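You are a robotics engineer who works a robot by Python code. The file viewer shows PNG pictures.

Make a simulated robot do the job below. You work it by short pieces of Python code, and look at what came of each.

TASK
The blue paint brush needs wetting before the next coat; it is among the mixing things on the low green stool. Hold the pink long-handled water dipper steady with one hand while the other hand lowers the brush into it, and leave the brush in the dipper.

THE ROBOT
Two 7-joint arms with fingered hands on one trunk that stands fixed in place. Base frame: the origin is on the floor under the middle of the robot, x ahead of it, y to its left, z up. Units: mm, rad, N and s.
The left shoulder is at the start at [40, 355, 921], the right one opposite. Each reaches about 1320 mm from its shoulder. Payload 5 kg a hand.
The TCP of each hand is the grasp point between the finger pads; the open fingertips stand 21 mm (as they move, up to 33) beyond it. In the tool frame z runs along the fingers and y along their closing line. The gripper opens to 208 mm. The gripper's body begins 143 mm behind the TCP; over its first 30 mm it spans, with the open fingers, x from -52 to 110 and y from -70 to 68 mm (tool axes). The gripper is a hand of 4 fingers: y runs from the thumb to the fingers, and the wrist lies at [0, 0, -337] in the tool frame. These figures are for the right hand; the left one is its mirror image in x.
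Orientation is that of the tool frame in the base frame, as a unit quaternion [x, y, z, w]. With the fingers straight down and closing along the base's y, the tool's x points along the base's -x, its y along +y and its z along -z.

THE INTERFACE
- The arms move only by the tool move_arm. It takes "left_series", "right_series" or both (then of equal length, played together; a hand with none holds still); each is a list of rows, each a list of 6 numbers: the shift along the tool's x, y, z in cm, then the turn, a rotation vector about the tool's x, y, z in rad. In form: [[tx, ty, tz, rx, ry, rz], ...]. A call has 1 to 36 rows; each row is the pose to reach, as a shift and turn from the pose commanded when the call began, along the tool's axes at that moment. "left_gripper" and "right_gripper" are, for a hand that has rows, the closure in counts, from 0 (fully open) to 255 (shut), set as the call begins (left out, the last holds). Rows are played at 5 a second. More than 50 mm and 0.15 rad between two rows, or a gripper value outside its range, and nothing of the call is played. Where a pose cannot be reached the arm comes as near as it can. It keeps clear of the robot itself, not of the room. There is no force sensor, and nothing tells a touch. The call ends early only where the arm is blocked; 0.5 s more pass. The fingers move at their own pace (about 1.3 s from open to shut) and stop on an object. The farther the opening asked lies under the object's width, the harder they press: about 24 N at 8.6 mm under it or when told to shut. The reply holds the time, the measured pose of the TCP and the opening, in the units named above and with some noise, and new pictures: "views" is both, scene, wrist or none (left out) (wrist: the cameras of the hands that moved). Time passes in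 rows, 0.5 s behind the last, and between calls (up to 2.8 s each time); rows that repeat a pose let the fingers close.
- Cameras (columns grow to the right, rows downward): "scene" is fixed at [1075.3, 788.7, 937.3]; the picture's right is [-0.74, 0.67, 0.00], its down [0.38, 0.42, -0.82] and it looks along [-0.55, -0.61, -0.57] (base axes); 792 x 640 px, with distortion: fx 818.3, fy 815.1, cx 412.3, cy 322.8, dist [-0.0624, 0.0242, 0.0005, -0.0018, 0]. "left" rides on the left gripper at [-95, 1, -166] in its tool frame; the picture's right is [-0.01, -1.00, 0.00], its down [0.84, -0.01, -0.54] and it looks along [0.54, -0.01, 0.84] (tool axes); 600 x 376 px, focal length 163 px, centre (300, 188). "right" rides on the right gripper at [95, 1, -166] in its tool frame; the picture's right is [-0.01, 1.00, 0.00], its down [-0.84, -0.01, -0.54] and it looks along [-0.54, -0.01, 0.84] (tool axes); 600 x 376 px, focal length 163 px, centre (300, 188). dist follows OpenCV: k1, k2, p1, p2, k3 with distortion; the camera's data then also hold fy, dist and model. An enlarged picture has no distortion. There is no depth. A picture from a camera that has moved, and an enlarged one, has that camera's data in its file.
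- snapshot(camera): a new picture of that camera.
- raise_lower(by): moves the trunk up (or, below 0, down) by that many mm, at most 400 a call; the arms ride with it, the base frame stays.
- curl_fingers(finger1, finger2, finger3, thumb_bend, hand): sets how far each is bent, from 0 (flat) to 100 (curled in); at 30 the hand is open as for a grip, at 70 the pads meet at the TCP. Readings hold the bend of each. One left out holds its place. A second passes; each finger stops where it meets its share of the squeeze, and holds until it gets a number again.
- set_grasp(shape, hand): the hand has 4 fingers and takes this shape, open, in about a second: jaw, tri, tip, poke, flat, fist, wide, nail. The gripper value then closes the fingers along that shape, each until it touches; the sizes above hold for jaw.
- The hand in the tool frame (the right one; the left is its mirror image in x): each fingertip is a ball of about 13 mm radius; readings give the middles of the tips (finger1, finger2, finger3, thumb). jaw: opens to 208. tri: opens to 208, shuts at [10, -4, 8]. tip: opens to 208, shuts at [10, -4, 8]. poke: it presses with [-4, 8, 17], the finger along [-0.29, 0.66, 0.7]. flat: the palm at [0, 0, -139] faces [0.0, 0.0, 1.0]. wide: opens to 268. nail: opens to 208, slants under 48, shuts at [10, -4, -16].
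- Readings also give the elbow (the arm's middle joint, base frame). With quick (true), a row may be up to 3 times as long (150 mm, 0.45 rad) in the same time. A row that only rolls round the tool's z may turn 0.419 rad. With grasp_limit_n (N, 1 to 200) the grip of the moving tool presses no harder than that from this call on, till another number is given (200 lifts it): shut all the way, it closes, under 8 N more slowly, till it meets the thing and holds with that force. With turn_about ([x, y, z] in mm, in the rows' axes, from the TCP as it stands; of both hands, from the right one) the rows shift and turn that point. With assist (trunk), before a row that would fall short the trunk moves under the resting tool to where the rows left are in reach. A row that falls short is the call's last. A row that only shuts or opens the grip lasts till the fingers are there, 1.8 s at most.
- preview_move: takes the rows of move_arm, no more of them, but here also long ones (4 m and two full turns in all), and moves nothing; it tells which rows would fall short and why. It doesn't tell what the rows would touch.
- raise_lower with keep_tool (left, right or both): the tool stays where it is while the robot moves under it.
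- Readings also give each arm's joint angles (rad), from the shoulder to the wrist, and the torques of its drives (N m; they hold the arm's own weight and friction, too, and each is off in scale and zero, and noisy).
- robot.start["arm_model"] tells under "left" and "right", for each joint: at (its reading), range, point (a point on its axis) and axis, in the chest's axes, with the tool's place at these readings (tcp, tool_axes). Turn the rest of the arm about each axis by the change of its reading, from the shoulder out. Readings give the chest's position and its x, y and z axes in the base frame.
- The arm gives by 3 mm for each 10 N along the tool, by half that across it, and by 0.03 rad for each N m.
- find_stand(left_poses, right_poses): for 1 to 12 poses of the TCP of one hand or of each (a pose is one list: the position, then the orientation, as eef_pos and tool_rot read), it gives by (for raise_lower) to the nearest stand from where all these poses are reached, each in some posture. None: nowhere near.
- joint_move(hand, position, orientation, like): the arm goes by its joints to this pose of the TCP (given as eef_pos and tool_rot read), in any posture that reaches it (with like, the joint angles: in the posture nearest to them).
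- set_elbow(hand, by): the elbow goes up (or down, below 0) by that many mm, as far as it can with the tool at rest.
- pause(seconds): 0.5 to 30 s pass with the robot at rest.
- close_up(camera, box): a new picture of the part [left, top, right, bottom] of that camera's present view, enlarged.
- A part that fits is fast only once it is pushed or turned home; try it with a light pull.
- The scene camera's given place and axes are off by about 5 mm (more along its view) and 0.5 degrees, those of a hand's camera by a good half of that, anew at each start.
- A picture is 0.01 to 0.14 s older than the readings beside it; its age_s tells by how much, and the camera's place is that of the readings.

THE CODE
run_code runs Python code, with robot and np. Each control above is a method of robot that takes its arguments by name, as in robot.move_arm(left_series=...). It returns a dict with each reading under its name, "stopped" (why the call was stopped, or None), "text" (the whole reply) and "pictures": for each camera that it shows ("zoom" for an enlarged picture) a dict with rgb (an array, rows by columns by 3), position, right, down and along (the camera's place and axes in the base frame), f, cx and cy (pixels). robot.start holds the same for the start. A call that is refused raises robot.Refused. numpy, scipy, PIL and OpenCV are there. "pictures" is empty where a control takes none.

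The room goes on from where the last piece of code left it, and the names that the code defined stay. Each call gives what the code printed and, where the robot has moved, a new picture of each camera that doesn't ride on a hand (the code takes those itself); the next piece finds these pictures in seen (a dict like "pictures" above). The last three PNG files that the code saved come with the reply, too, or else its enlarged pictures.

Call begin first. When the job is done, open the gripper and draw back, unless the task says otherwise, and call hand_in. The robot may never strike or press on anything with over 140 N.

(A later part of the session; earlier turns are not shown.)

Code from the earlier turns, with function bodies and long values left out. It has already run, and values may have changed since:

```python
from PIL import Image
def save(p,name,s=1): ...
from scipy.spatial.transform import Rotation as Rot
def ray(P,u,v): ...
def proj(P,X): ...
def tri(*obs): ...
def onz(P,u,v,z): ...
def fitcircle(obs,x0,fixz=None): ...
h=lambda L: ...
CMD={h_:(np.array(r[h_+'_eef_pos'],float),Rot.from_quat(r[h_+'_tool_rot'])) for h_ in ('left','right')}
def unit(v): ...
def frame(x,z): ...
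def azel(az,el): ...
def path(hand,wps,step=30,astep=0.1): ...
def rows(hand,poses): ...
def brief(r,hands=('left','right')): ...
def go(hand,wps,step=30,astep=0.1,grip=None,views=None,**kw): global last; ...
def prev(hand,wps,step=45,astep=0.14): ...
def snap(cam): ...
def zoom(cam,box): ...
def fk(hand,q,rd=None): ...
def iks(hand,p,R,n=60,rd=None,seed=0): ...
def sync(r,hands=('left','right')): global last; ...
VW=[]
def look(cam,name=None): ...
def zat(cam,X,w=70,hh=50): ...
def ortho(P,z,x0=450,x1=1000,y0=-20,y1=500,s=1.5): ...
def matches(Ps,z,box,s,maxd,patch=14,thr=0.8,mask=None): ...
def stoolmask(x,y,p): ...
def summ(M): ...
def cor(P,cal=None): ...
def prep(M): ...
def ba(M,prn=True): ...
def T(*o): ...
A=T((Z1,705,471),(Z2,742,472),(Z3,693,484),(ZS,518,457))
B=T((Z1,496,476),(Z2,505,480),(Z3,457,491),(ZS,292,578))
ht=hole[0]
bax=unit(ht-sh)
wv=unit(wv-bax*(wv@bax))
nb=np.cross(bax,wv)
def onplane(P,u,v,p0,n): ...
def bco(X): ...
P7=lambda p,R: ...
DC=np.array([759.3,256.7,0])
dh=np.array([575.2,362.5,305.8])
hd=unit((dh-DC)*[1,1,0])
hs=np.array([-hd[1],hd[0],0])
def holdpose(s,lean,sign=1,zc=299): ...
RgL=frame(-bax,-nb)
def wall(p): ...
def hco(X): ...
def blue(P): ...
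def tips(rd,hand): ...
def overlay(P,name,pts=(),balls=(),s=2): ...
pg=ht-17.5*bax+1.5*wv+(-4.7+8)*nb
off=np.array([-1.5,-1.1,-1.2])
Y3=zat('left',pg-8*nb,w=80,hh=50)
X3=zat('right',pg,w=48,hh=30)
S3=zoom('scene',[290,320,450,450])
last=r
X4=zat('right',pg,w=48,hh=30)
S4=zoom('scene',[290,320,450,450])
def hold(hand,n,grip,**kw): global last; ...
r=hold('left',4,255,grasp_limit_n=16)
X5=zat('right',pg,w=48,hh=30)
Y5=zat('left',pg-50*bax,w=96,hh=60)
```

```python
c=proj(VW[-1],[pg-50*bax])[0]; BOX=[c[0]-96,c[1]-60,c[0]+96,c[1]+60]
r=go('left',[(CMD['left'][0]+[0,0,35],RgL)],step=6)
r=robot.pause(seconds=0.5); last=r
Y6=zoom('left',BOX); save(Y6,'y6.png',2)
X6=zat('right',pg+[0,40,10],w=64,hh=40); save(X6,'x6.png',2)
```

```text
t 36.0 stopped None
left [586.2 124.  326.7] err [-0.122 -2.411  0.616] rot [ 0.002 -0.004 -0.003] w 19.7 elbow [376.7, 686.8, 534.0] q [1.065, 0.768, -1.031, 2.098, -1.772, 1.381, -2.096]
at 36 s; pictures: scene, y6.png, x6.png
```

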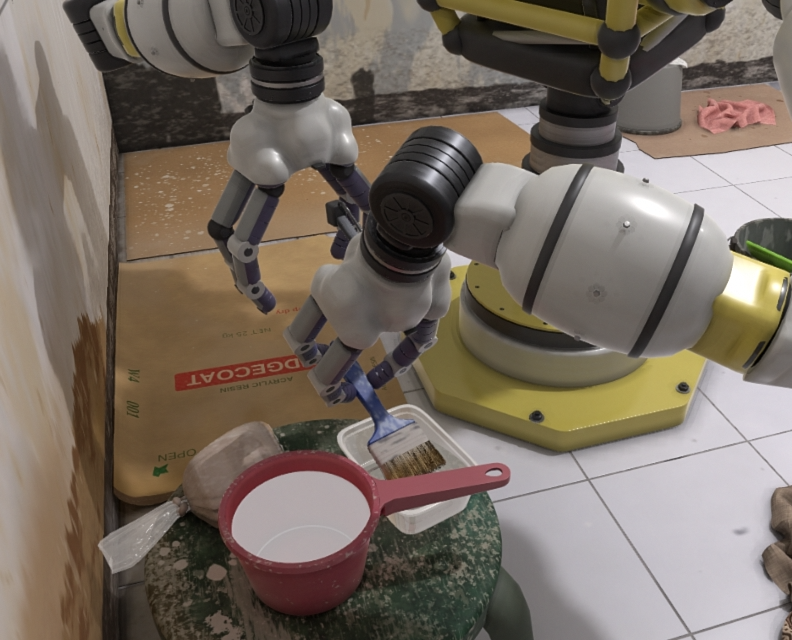

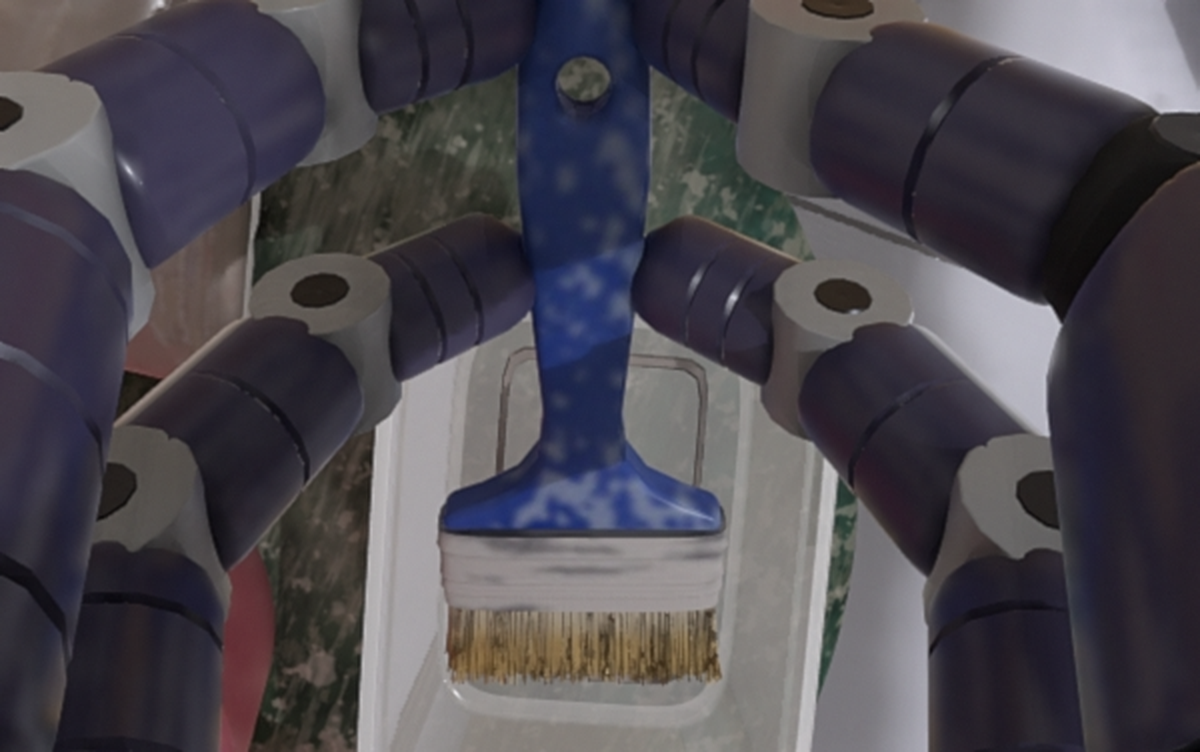

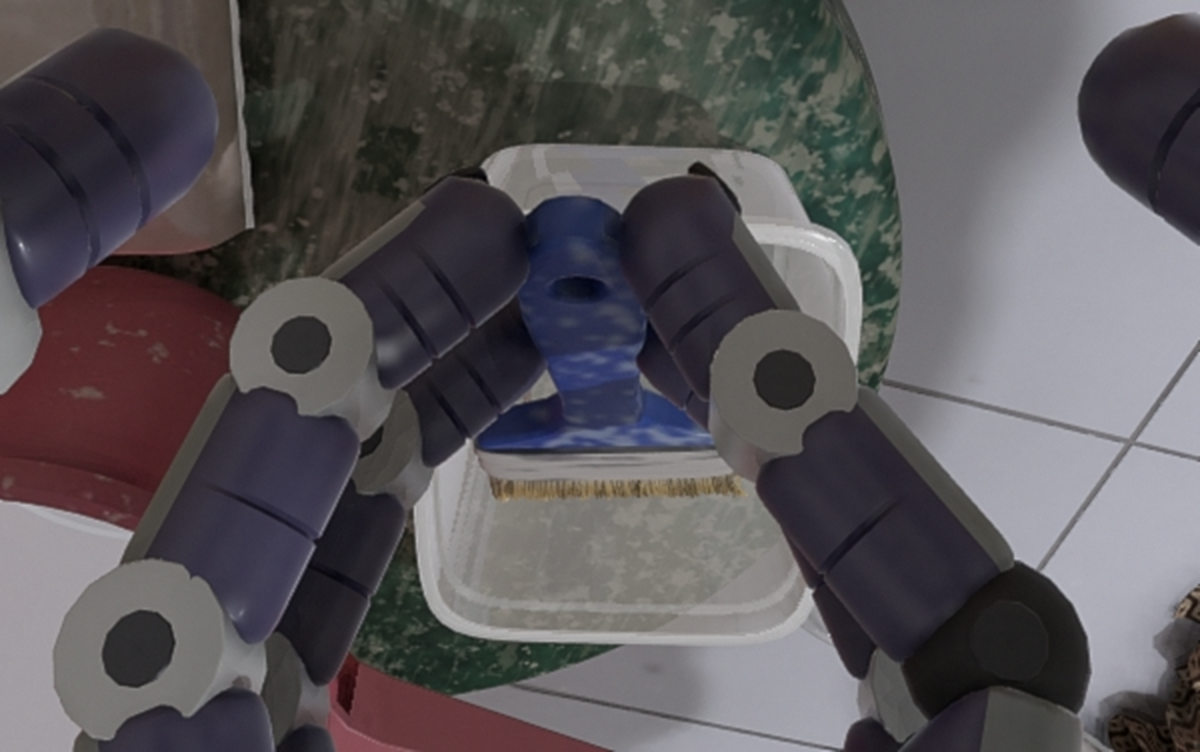

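```python
def spheres(hand,p,R,w=25,brush=False):
    S=[]
    def cap(a,b,r,n=5):
        for t in np.linspace(0,1,n): S.append(np.r_[np.array(a)*(1-t)+np.array(b)*t,r])
    for sx in (-29,29):
        for sy in (-1,1):
            a=(sx,sy*w,8); b=(sx,sy*(w+26),-22); c=(sx,sy*(60+w*0.55),-70); d=(sx,sy*52,-140)
            cap(a,b,14,3); cap(b,c,19,4); cap(c,d,19,5)
    for sx in (-20,20):
        for sy in (-38,38): cap((sx,sy,-170),(sx,sy*0.6,-200),38,2)
    cap((0,0,-220),(0,0,-300),50); cap((0,0,-337),(0,0,-337),70,1)
    m=1 if hand=='right' else -1
    cap((m*60,0,-180),(m*95,0,-166),24,3)
    if brush:
        cap((-40,0,8),(100,0,8),13,8)
        for sy in (-28,0,28): cap((105,sy,8),(158,sy,8),10,4)
    S=np.array(S); S[:,:3]=p+R.apply(S[:,:3]); return S
def gap(Sa,Sb): return (np.linalg.norm(Sa[:,None,:3]-Sb[None,:,:3],axis=2)-Sa[:,None,3]-Sb[None,:,3]).min()
BE=np.array([166,0,8.])
def relpose(az,el,end):
    ax=azel(az,el); n_=azel(az+180,90-el); R=frame(-ax,-n_); return np.array(end,float)-R.apply(BE),R
pH,RH=holdpose(162,20,1,zc=298.5)
for az in (235,245,255,265):
    p,R=relpose(az,63,DC+[0,0,212]+azel(az,0)*12)
    print(az,p,[round(gap(spheres('left',p+[0,0,dz],R,w,True),spheres('right',pH,RH,27))) for dz in (0,60,120,170) for w in (23,40)], wall(p+R.apply([0,0,-337])))
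for q in iks('right',pH,RH,25): print(q,fk('right',q)[2][3])
pHov,RHov=relpose(248,63,DC+[25,0,385])
wpsL=[([600,160,420],RgL),(pHov,RHov)]
prev('left',wpsL)
print(min(gap(spheres('left',p,R,23,True),spheres('right',*CMD['right'],72)) for p,R in path('left',wpsL)))
print([np.round(p+R.apply(BE)) for p,R in path('left',wpsL)])
```

```text
235 [713.279 190.976 363.539] [30, 23, 10, 1, 18, 8, 31, 17] 209.4662746174691
245 [725.391 183.983 363.539] [34, 28, 16, 7, 15, 6, 31, 21] 247.70620328992976
255 [738.534 179.2   363.539] [26, 26, 25, 17, 17, 8, 29, 21] 285.8798080628753
265 [752.307 176.771 363.539] [13, 13, 27, 23, 22, 15, 31, 23] 322.8272032720561
[ 0.992 -0.286 -1.07   1.464  0.52  -1.682  0.224] [ 421.617 -179.709  445.645]
[ 1.41  -0.163 -1.496  1.464  0.995 -1.363  0.557] [ 537.244 -235.33   594.653]
[ 1.457 -0.16  -1.544  1.466  1.039 -1.32   0.586] [ 545.06  -236.831  614.554]
[ 1.105 -0.231 -1.188  1.468  0.666 -1.606  0.335] [ 461.103 -204.651  478.458]
[ 1.2   -0.202 -1.282  1.464  0.775 -1.539  0.413] [ 489.213 -217.867  511.369]
[ 2.134 -0.384 -2.233  1.465  1.787 -0.586  0.724] [ 518.553 -136.701  910.354]
[ 2.1   -0.36  -2.198  1.464 -1.41   0.628 -2.404] [ 526.961 -146.905  897.731]
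every row is in reach
left fingertips at the last pose, as now bent (base frame): [[771.0, 167.0, 560.0], [782.0, 191.0, 508.0], [742.0, 207.0, 508.0], [733.0, 181.0, 561.0]]
54.400047094249516
[array([603., 277., 265.]), array([607., 286., 289.]), array([610., 294., 312.]), array([614., 303., 336.]), array([640., 299., 340.]), array([666., 294., 345.]), array([691., 288., 351.]), array([715., 282., 358.]), array([739., 274., 366.]), array([762., 266., 375.]), array([784., 257., 385.])]
at 36 s; pictures: scene
```

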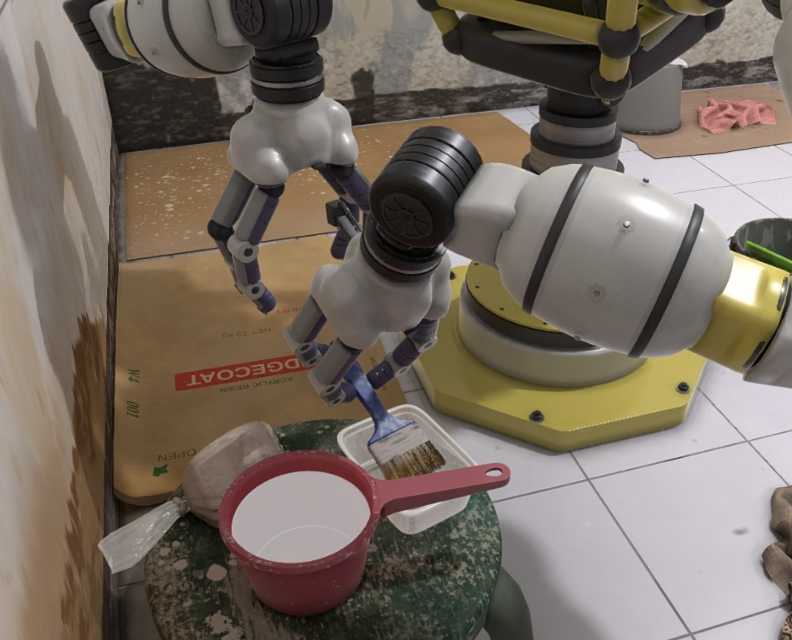

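```python
pHov,RHov=relpose(252,63,DC+[40,5,395])
r=go('left',[([600,155,440],RgL),(pHov,RHov)],step=18,astep=0.07)
r=robot.pause(seconds=0.5); last=r
Y7=zoom('left',BOX); save(Y7,'y7.png',2)
look('left','l.png')
pH,RH=holdpose(175,20,1,zc=299.5)
for az in (245,252,258):
    p,R=relpose(az,63,DC+[0,0,212]+azel(az,0)*12)
    print(az,p,[round(gap(spheres('left',p+[0,0,dz],R,w,True),spheres('right',pH,RH,27))) for dz in (0,60,120,170) for w in (23,40)])
Rr=lambda az: frame(azel(az,0),[0,0,-1])
pR=np.array([560,20,420.])
wps1=[(pR,Rr(330)),(pR,Rr(30)),(pR,Rr(90)),(pR,Rr(150))]
wps2=[([565,200,430],RH),(pH-RH.apply([0,0,90]),RH),(pH,RH)]
prev('right',wps1+wps2,step=45,astep=0.3)
print([round(gap(spheres('right',p,R,50),spheres('left',*CMD['left'],23,True))) for p,R in path('right',wps1+wps2,45,0.3)])
```

```text
t 40.7 stopped None
left [777.7 195.4 547.6] err [-0.514 -1.405  1.061] rot [ 0.004 -0.006  0.004] w 19.8 elbow [446.2, 638.5, 570.7] q [1.218, 0.634, -0.71, 1.353, -1.054, 1.63, -2.81]
245 [725.391 183.983 363.539] [46, 40, 29, 20, 28, 19, 42, 32]
252 [734.506 180.393 363.539] [42, 42, 36, 27, 29, 19, 40, 32]
258 [742.618 178.219 363.539] [34, 34, 40, 32, 31, 22, 40, 32]
right hand would fall short: row 12, 13, 14, 15, 16, 17, 18, 19, 20, 21, 22, 23, 24, 25, 26, 27 (row 12: the arm would meet the robot's body; short by 0.0 mm and 1.187 rad; another posture of the arm reaches the last pose; with assist the robot looks for a place from which the rows are in reach)
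right fingertips at the last pose, as now bent (base frame): [[615.0, 416.0, 321.0], [665.0, 387.0, 321.0], [598.0, 269.0, 272.0], [548.0, 298.0, 271.0]]
[163, 155, 155, 145, 149, 153, 134, 122, 120, 128, 140, 153, 146, 146, 149, 145, 126, 112, 99, 88, 84, 74, 73, 76, 74, 76, 84]
at 41 s; pictures: scene, y7.png, l.png
```

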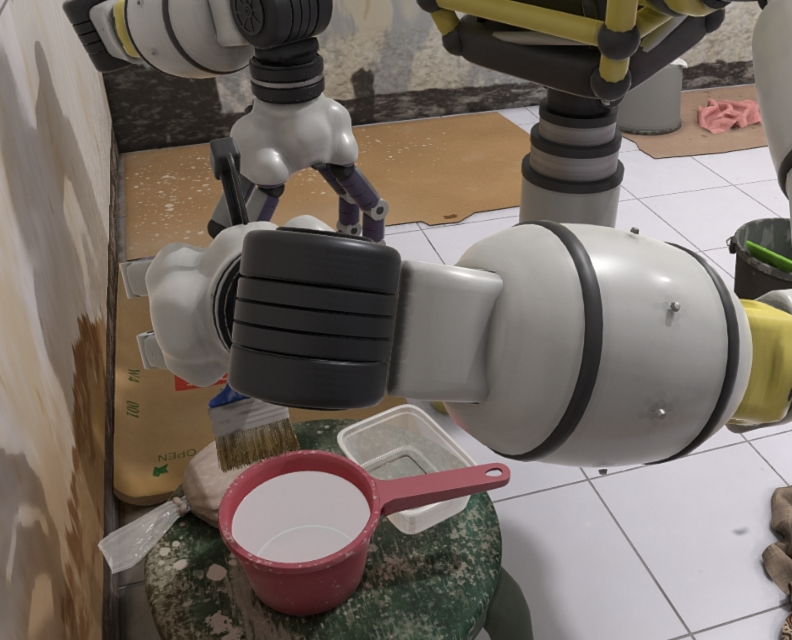

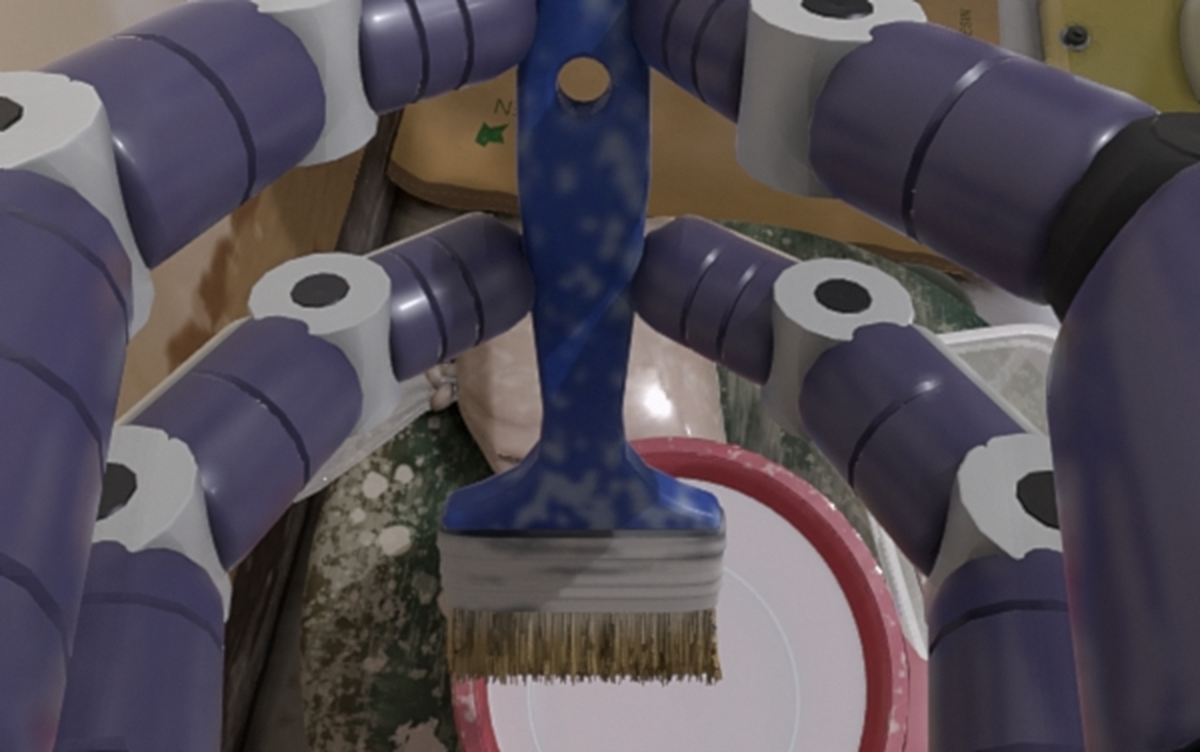

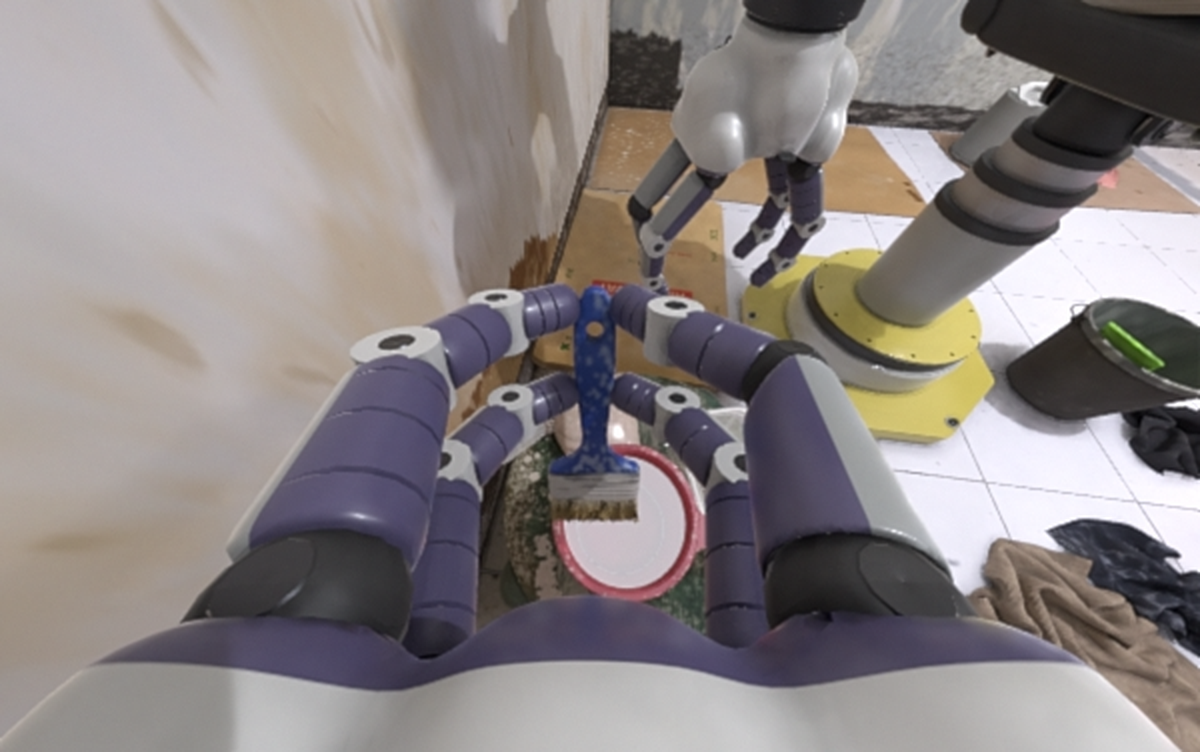

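```python
r=go('right',[(pR,Rr(330)),(pR,Rr(30))],astep=0.13,grip=170); print(wall(r['right_elbow']))
r=go('right',[(pR,Rr(90)),(pR,Rr(150))],astep=0.13); print(wall(r['right_elbow']))
prev('right',wps2)
pRel,RRel=relpose(252,63,DC+[0,0,212]+azel(252,0)*12)
prev('left',[(pRel+[12,0,120],RRel),(pRel,RRel)])
```

```text
t 45.2 stopped None
right [558.2  18.5 418.7] err [-1.8 -1.5 -1.3] rot [-0.003 -0.003 -0.003] w 69.0 elbow [572.3, -449.7, 724.4] q [1.679, 0.26, -1.508, 1.95, -1.66, 1.646, -0.415]
109.33658917933373
t 49.2 stopped None
right [558.1  18.7 418.5] err [-1.9 -1.3 -1.5] rot [ 0.002 -0.001 -0.006] w 69.0 elbow [574.6, -449.6, 747.4] q [1.721, 0.262, -1.548, 1.948, -1.634, 1.602, -2.512]
107.30498546809092
every row is in reach
right fingertips at the last pose, as now bent (base frame): [[603.0, 396.0, 311.0], [654.0, 367.0, 311.0], [610.0, 290.0, 279.0], [559.0, 319.0, 280.0]]
every row is in reach
left fingertips at the last pose, as now bent (base frame): [[749.0, 154.0, 387.0], [758.0, 179.0, 335.0], [717.0, 192.0, 335.0], [709.0, 166.0, 388.0]]
at 49 s; pictures: scene
```

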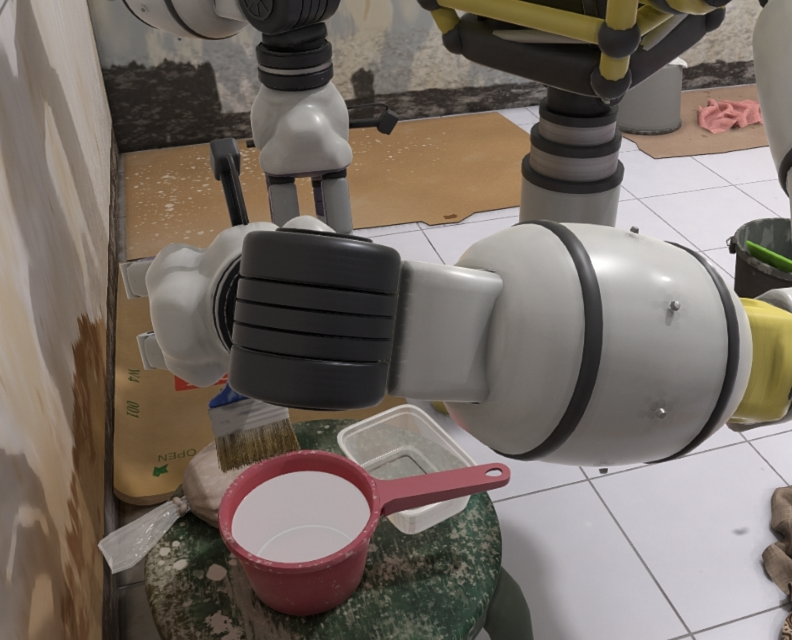

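```python
r=go('right',[([565,200,430],RH),(pH-RH.apply([0,0,90]),RH),(pH-RH.apply([0,0,45]),RH)],step=22,astep=0.08,grip=185)
r=robot.pause(seconds=0.6); last=r; brief(r)
HP=[DC+hd*s+hs*w+[0,0,305.8] for s in (100,146,204) for w in (-13.8,13.8)]+[dh]
H1=zat('right',DC+hd*150+[0,0,300],w=96,hh=60); overlay(H1,'h1.png',HP,tips(last,'right'))
save(VW[-1],'r.png',2)
S5=zoom('scene',[370,400,530,530]); S5['hand']='scene'; overlay(S5,'s5.png',HP,tips(last,'right'),s=1)
```

```text
t 53.3 stopped None
right [598.2 326.1 345.9] err [-0.339 -2.08  -3.404] rot [ 0.006 -0.006 -0.003] w 56.3 elbow [561.1, -241.3, 683.1] q [1.602, -0.152, -1.623, 1.541, -1.977, 1.274, -2.457]
t 53.9 stopped None
left [777.6 195.5 546.5] err [-0.614 -1.305 -0.039] rot [-0.003 -0.001  0.002] w 19.4 elbow [446.1, 637.6, 568.6] q [1.213, 0.637, -0.712, 1.358, -1.059, 1.623, -2.81]
right [597.9 326.1 346. ] err [-0.639 -2.08  -3.304] rot [ 0.002 -0.005 -0.001] w 56.3 elbow [561.1, -241.3, 683.1] q [1.602, -0.15, -1.623, 1.543, -1.979, 1.272, -2.454]
at 54 s; pictures: scene, h1.png, r.png, s5.png
```

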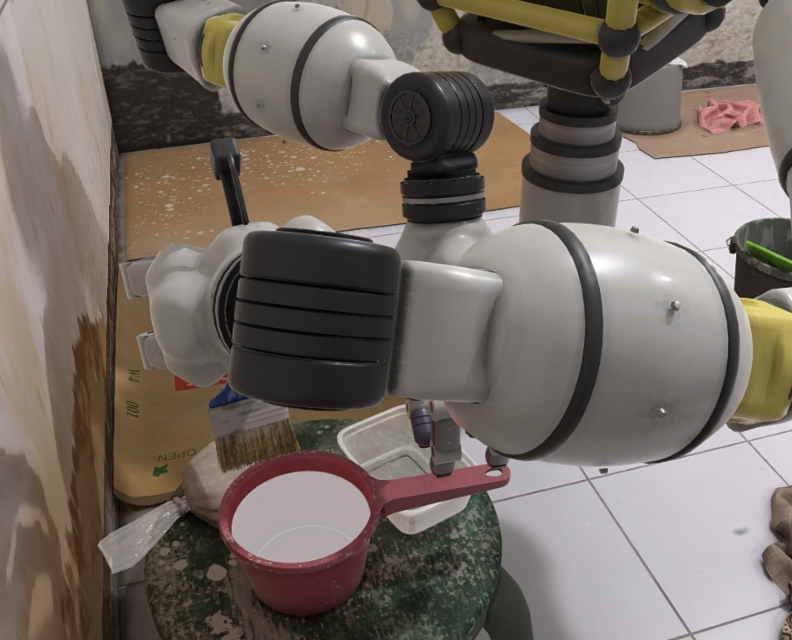

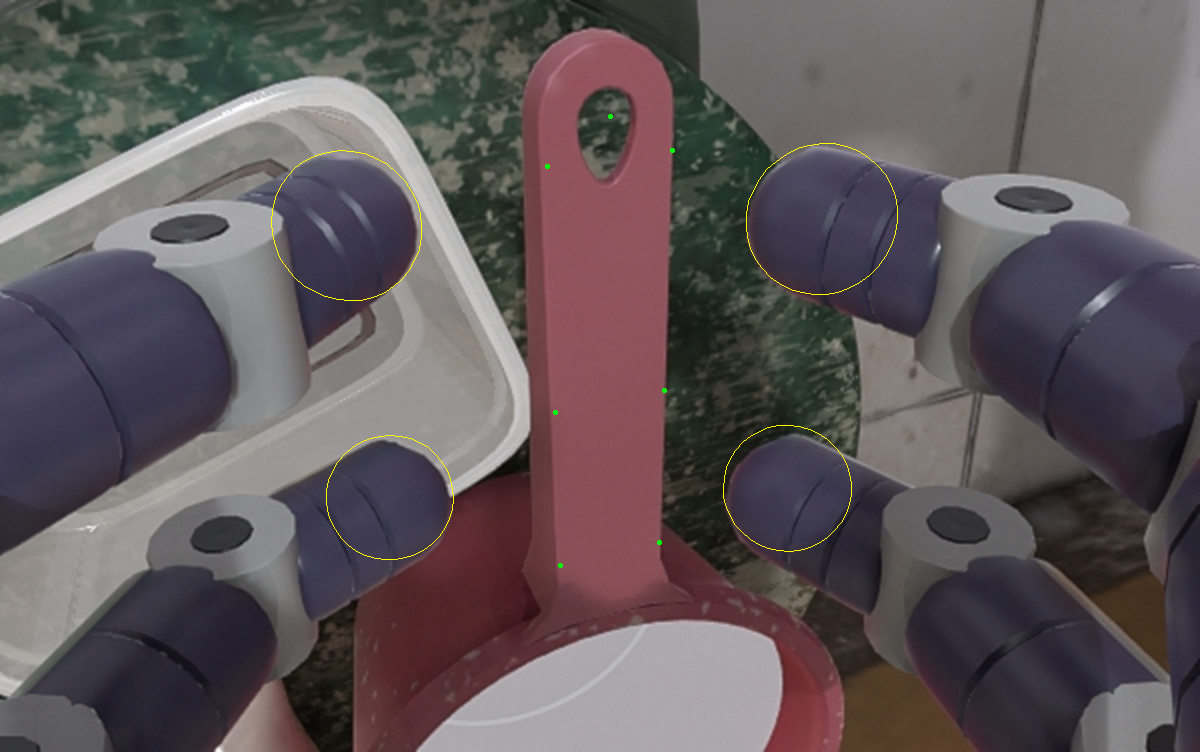

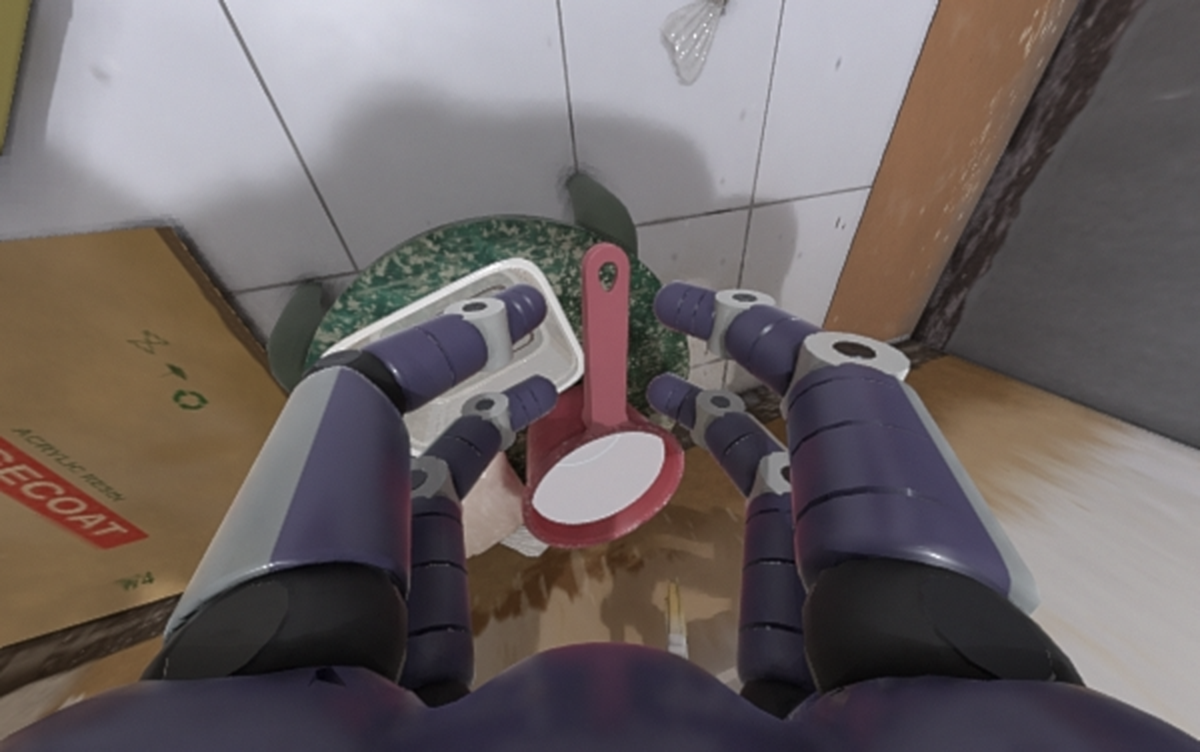

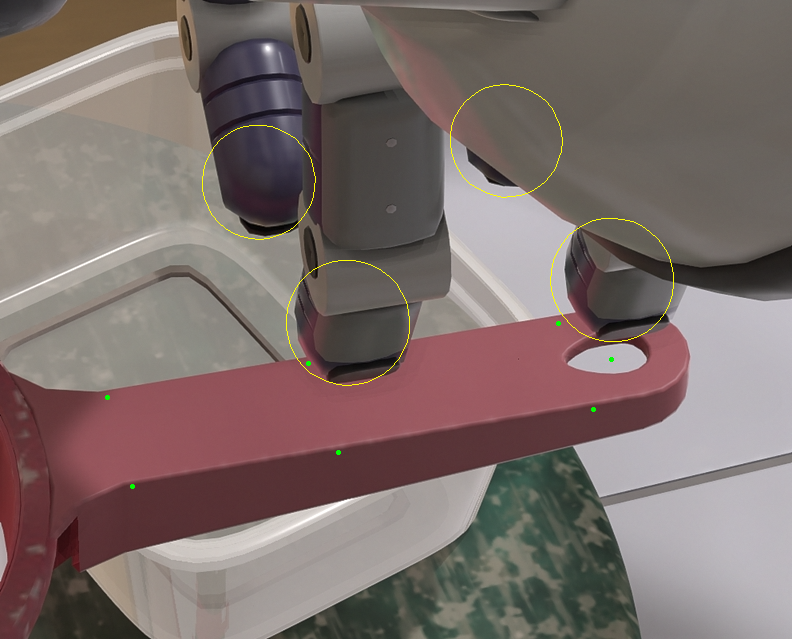

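```python
sync(last,('right',))
pH2=pH+0.8*hs+[0,0,0.5]
r=go('right',[(pH2,RH)],step=8,grip=192); r=robot.pause(seconds=0.6); last=r; brief(r,('right',))
print([hco(t) for t in tips(last,'right')])
H2=zat('right',DC+hd*165+[0,0,300],w=96,hh=60); overlay(H2,'h2.png',HP,tips(last,'right'))
S6=zoom('scene',[370,400,530,530]); S6['hand']='scene'; overlay(S6,'s6.png',HP,tips(last,'right'),s=1)
```

```text
t 55.5 stopped None
right [605.  341.1 306.7] err [-0.809  0.269 -0.818] rot [0.    0.002 0.   ] w 52.5 elbow [557.3, -228.4, 659.4] q [1.559, -0.178, -1.648, 1.473, -2.011, 1.232, -2.484]
t 56.1 stopped None
right [604.9 341.1 307. ] err [-0.909  0.269 -0.518] rot [-0.     0.002  0.001] w 52.5 elbow [557.3, -228.4, 659.4] q [1.559, -0.178, -1.648, 1.475, -2.011, 1.232, -2.484]
[array([203.908, -34.767, 313.2  ]), array([146.308, -35.804, 313.164]), array([147.459,  37.051, 286.739]), array([205.46 ,  36.336, 286.349])]
at 56 s; pictures: scene, h2.png, s6.png
```

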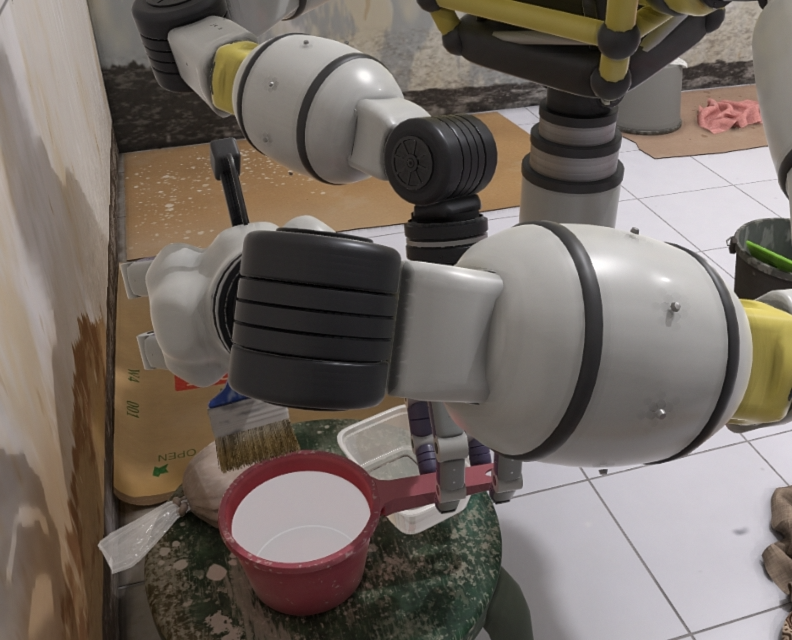

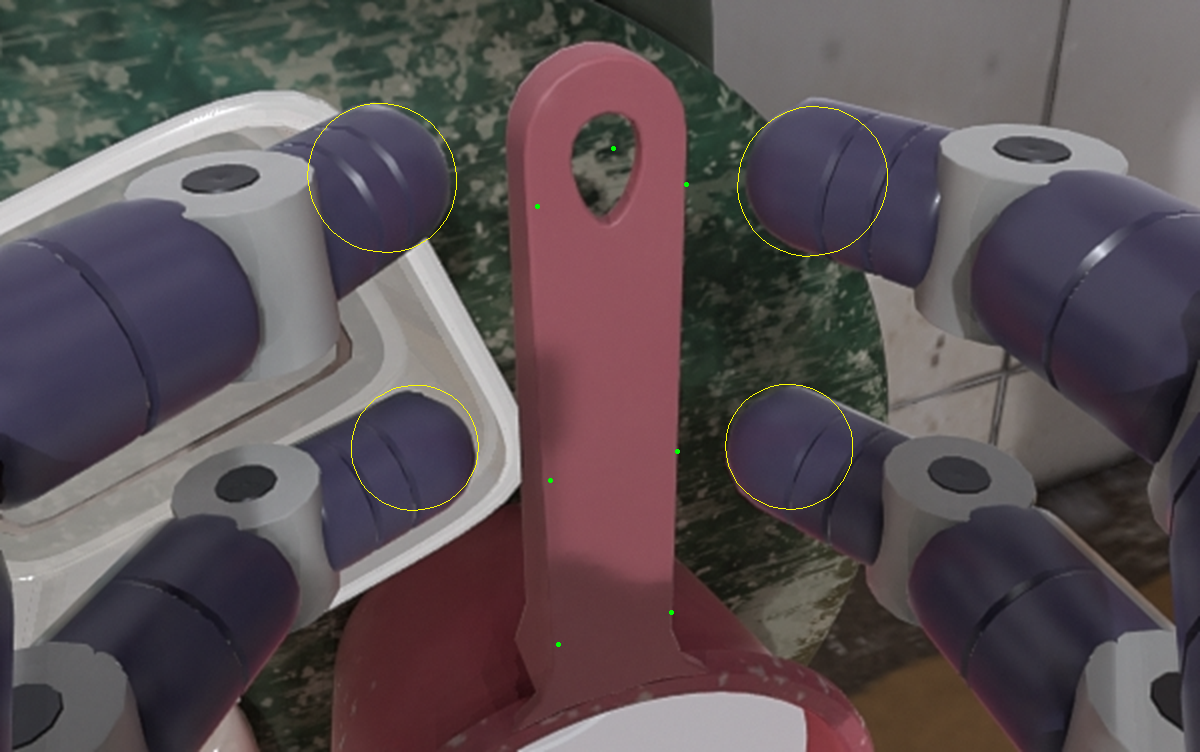

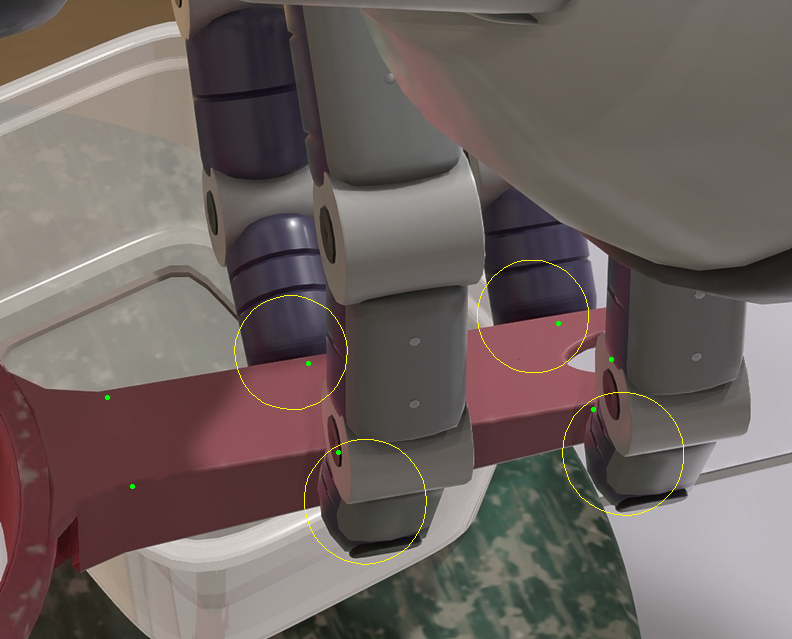

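```python
SB=[200,430,400,630]
Sa=zoom('scene',SB)
r=hold('right',7,255,grasp_limit_n=6)
r=hold('right',4,255,grasp_limit_n=14)
print([hco(t) for t in tips(last,'right')])
H3=zat('right',DC+hd*165+[0,0,300],w=96,hh=60); overlay(H3,'h3.png',HP,tips(last,'right'))
Sb=zoom('scene',SB); Sb['hand']='scene'
circ=lambda r_,z: [DC+azel(a,0)*r_+[0,0,z] for a in range(0,360,10)]
Image.fromarray(np.hstack([Sa['rgb'],Sb['rgb']]).astype(np.uint8)).save('sab.png')
print(np.abs(Sa['rgb'].astype(float)-Sb['rgb']).mean())
```

```text
t 58.8 stopped None
right [604.9 341.  306.9] err [-0.909  0.169 -0.618] rot [-0.     0.002  0.001] w 27.0 elbow [557.3, -228.4, 659.4] q [1.559, -0.178, -1.648, 1.473, -2.011, 1.232, -2.484]
[[28.8, 25.9, 8.0], [-29.0, 27.1, 7.2], [-29.1, -26.2, 7.9], [29.3, -24.6, 7.9]] [65.0, 65.0, 65.0, 65.0]
t 59.7 stopped None
right [604.9 341.1 306.7] err [-0.909  0.269 -0.818] rot [ 0.004  0.001 -0.   ] w 26.5 elbow [555.2, -228.1, 658.8] q [1.559, -0.178, -1.648, 1.473, -2.011, 1.234, -2.484]
[[29.2, 25.8, 8.1], [-28.8, 25.6, 6.8], [-28.8, -25.4, 7.9], [29.3, -24.2, 8.3]] [66.0, 65.0, 65.0, 65.0]
[array([205.128, -23.257, 307.822]), array([147.127, -22.642, 308.946]), array([147.126,  24.979, 290.657]), array([205.226,  23.728, 290.718])]
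1.816331020165136
at 60 s; pictures: scene, h3.png, sab.png
```

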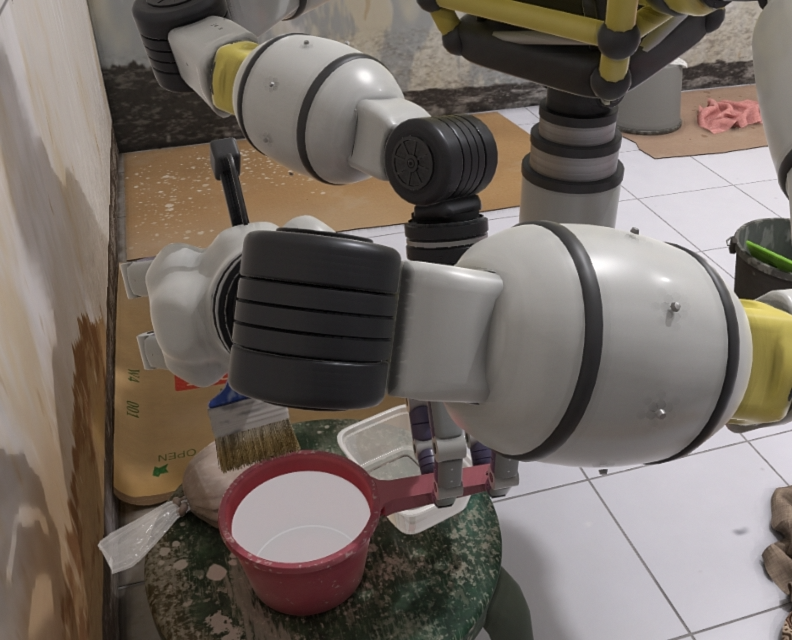

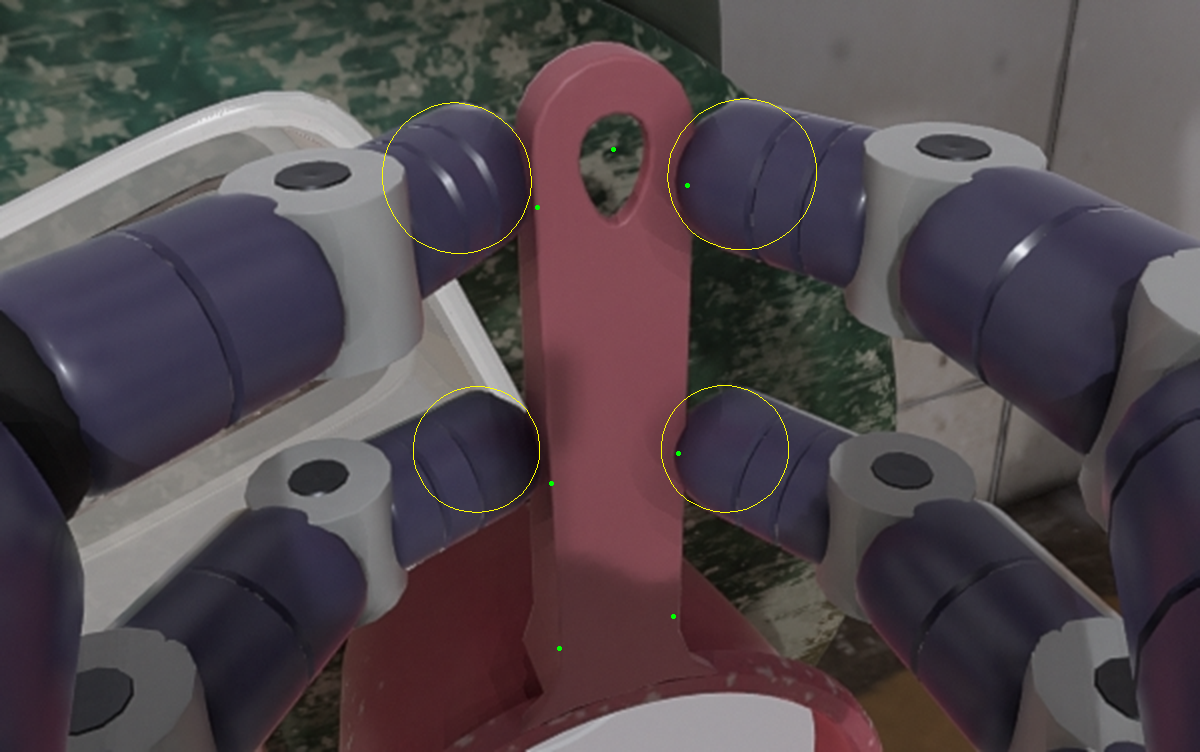

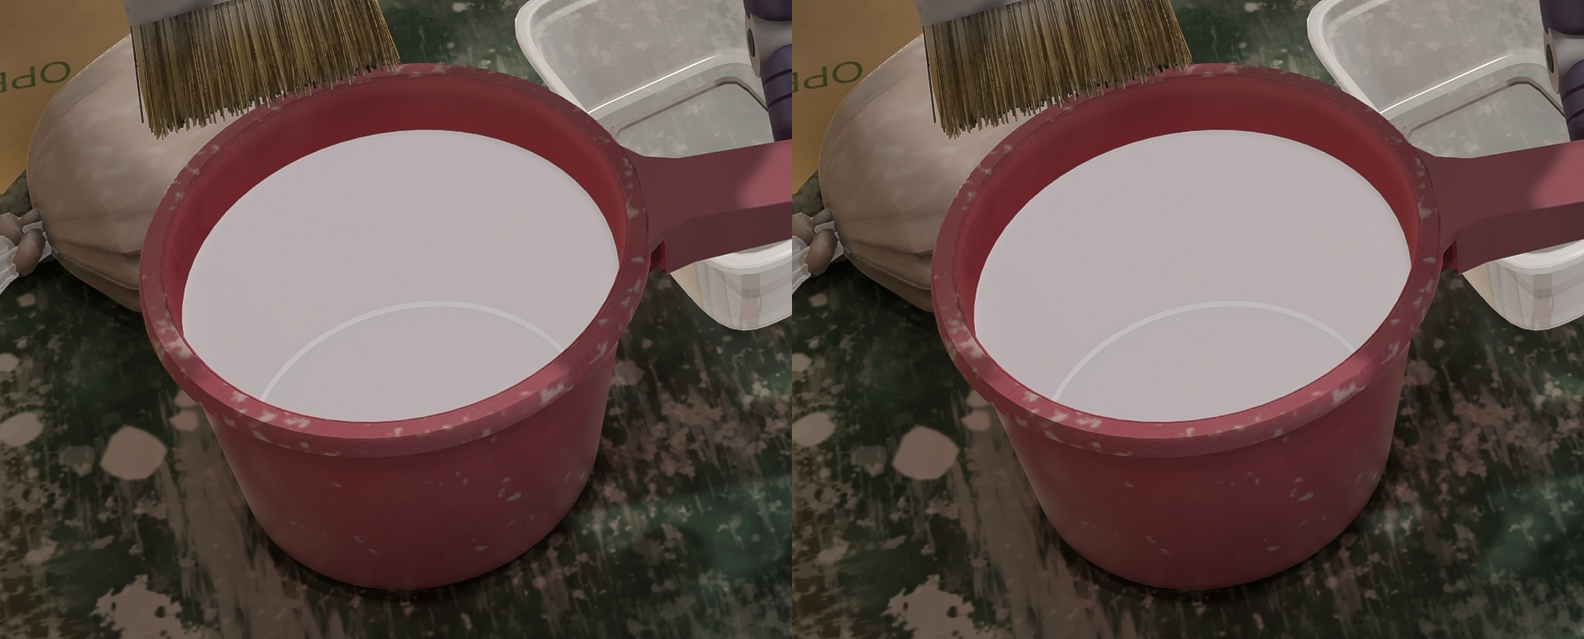

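```python
sync(last,('left',))
AZ,EL=253,60
pA,RA=relpose(AZ,EL,DC+azel(AZ,0)*0+azel(AZ+90,0)*10+[0,0,330])
print([round(gap(spheres('left',p,R,23,True),spheres('right',*CMD['right'],26))) for p,R in path('left',[(pA,RA)],15)])
r=go('left',[(pA,RA)],step=12); r=robot.pause(seconds=0.6); last=r; brief(r)
def ltool(X,rd=None):
    rd=rd or last; return np.array(rd['left_eef_pos'])+Rot.from_quat(rd['left_tool_rot']).apply(X)
BP=[[166,y,8] for y in (-37,37)]+[[105,y,8] for y in (-35,35)]
V1=zat('right',DC+[0,-10,330],w=96,hh=60); overlay(V1,'v1.png',list(ltool(BP))+circ(75.5,305.7))
V2=zoom('scene',[190,400,400,570]); V2['hand']='scene'; overlay(V2,'v2.png',list(ltool(BP))+circ(75.5,305.7),s=1.5)
V3=zat('left',ltool([120,0,8]),w=96,hh=60); overlay(V3,'v3.png',list(ltool(BP))+circ(75.5,305.7))
```

```text
[75, 66, 58, 50, 44, 38]
t 61.6 stopped None
left [747.6 180.3 478.5] err [ 0.978 -0.728  0.74 ] rot [ 0.001 -0.005 -0.002] w 19.7 elbow [412.1, 654.5, 538.7] q [1.115, 0.672, -0.73, 1.477, -1.126, 1.536, -2.803]
t 62.2 stopped None
left [747.4 180.6 478.3] err [ 0.778 -0.428  0.54 ] rot [ 0.002 -0.006 -0.002] w 19.7 elbow [416.3, 654.2, 537.3] q [1.115, 0.67, -0.73, 1.475, -1.126, 1.538, -2.803]
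right [604.9 341.  306.7] err [-0.909  0.169 -0.818] rot [ 0.004  0.001 -0.   ] w 26.5 elbow [555.2, -228.1, 658.8] q [1.559, -0.178, -1.648, 1.473, -2.009, 1.234, -2.484]
at 62 s; pictures: scene, v1.png, v2.png, v3.png
```

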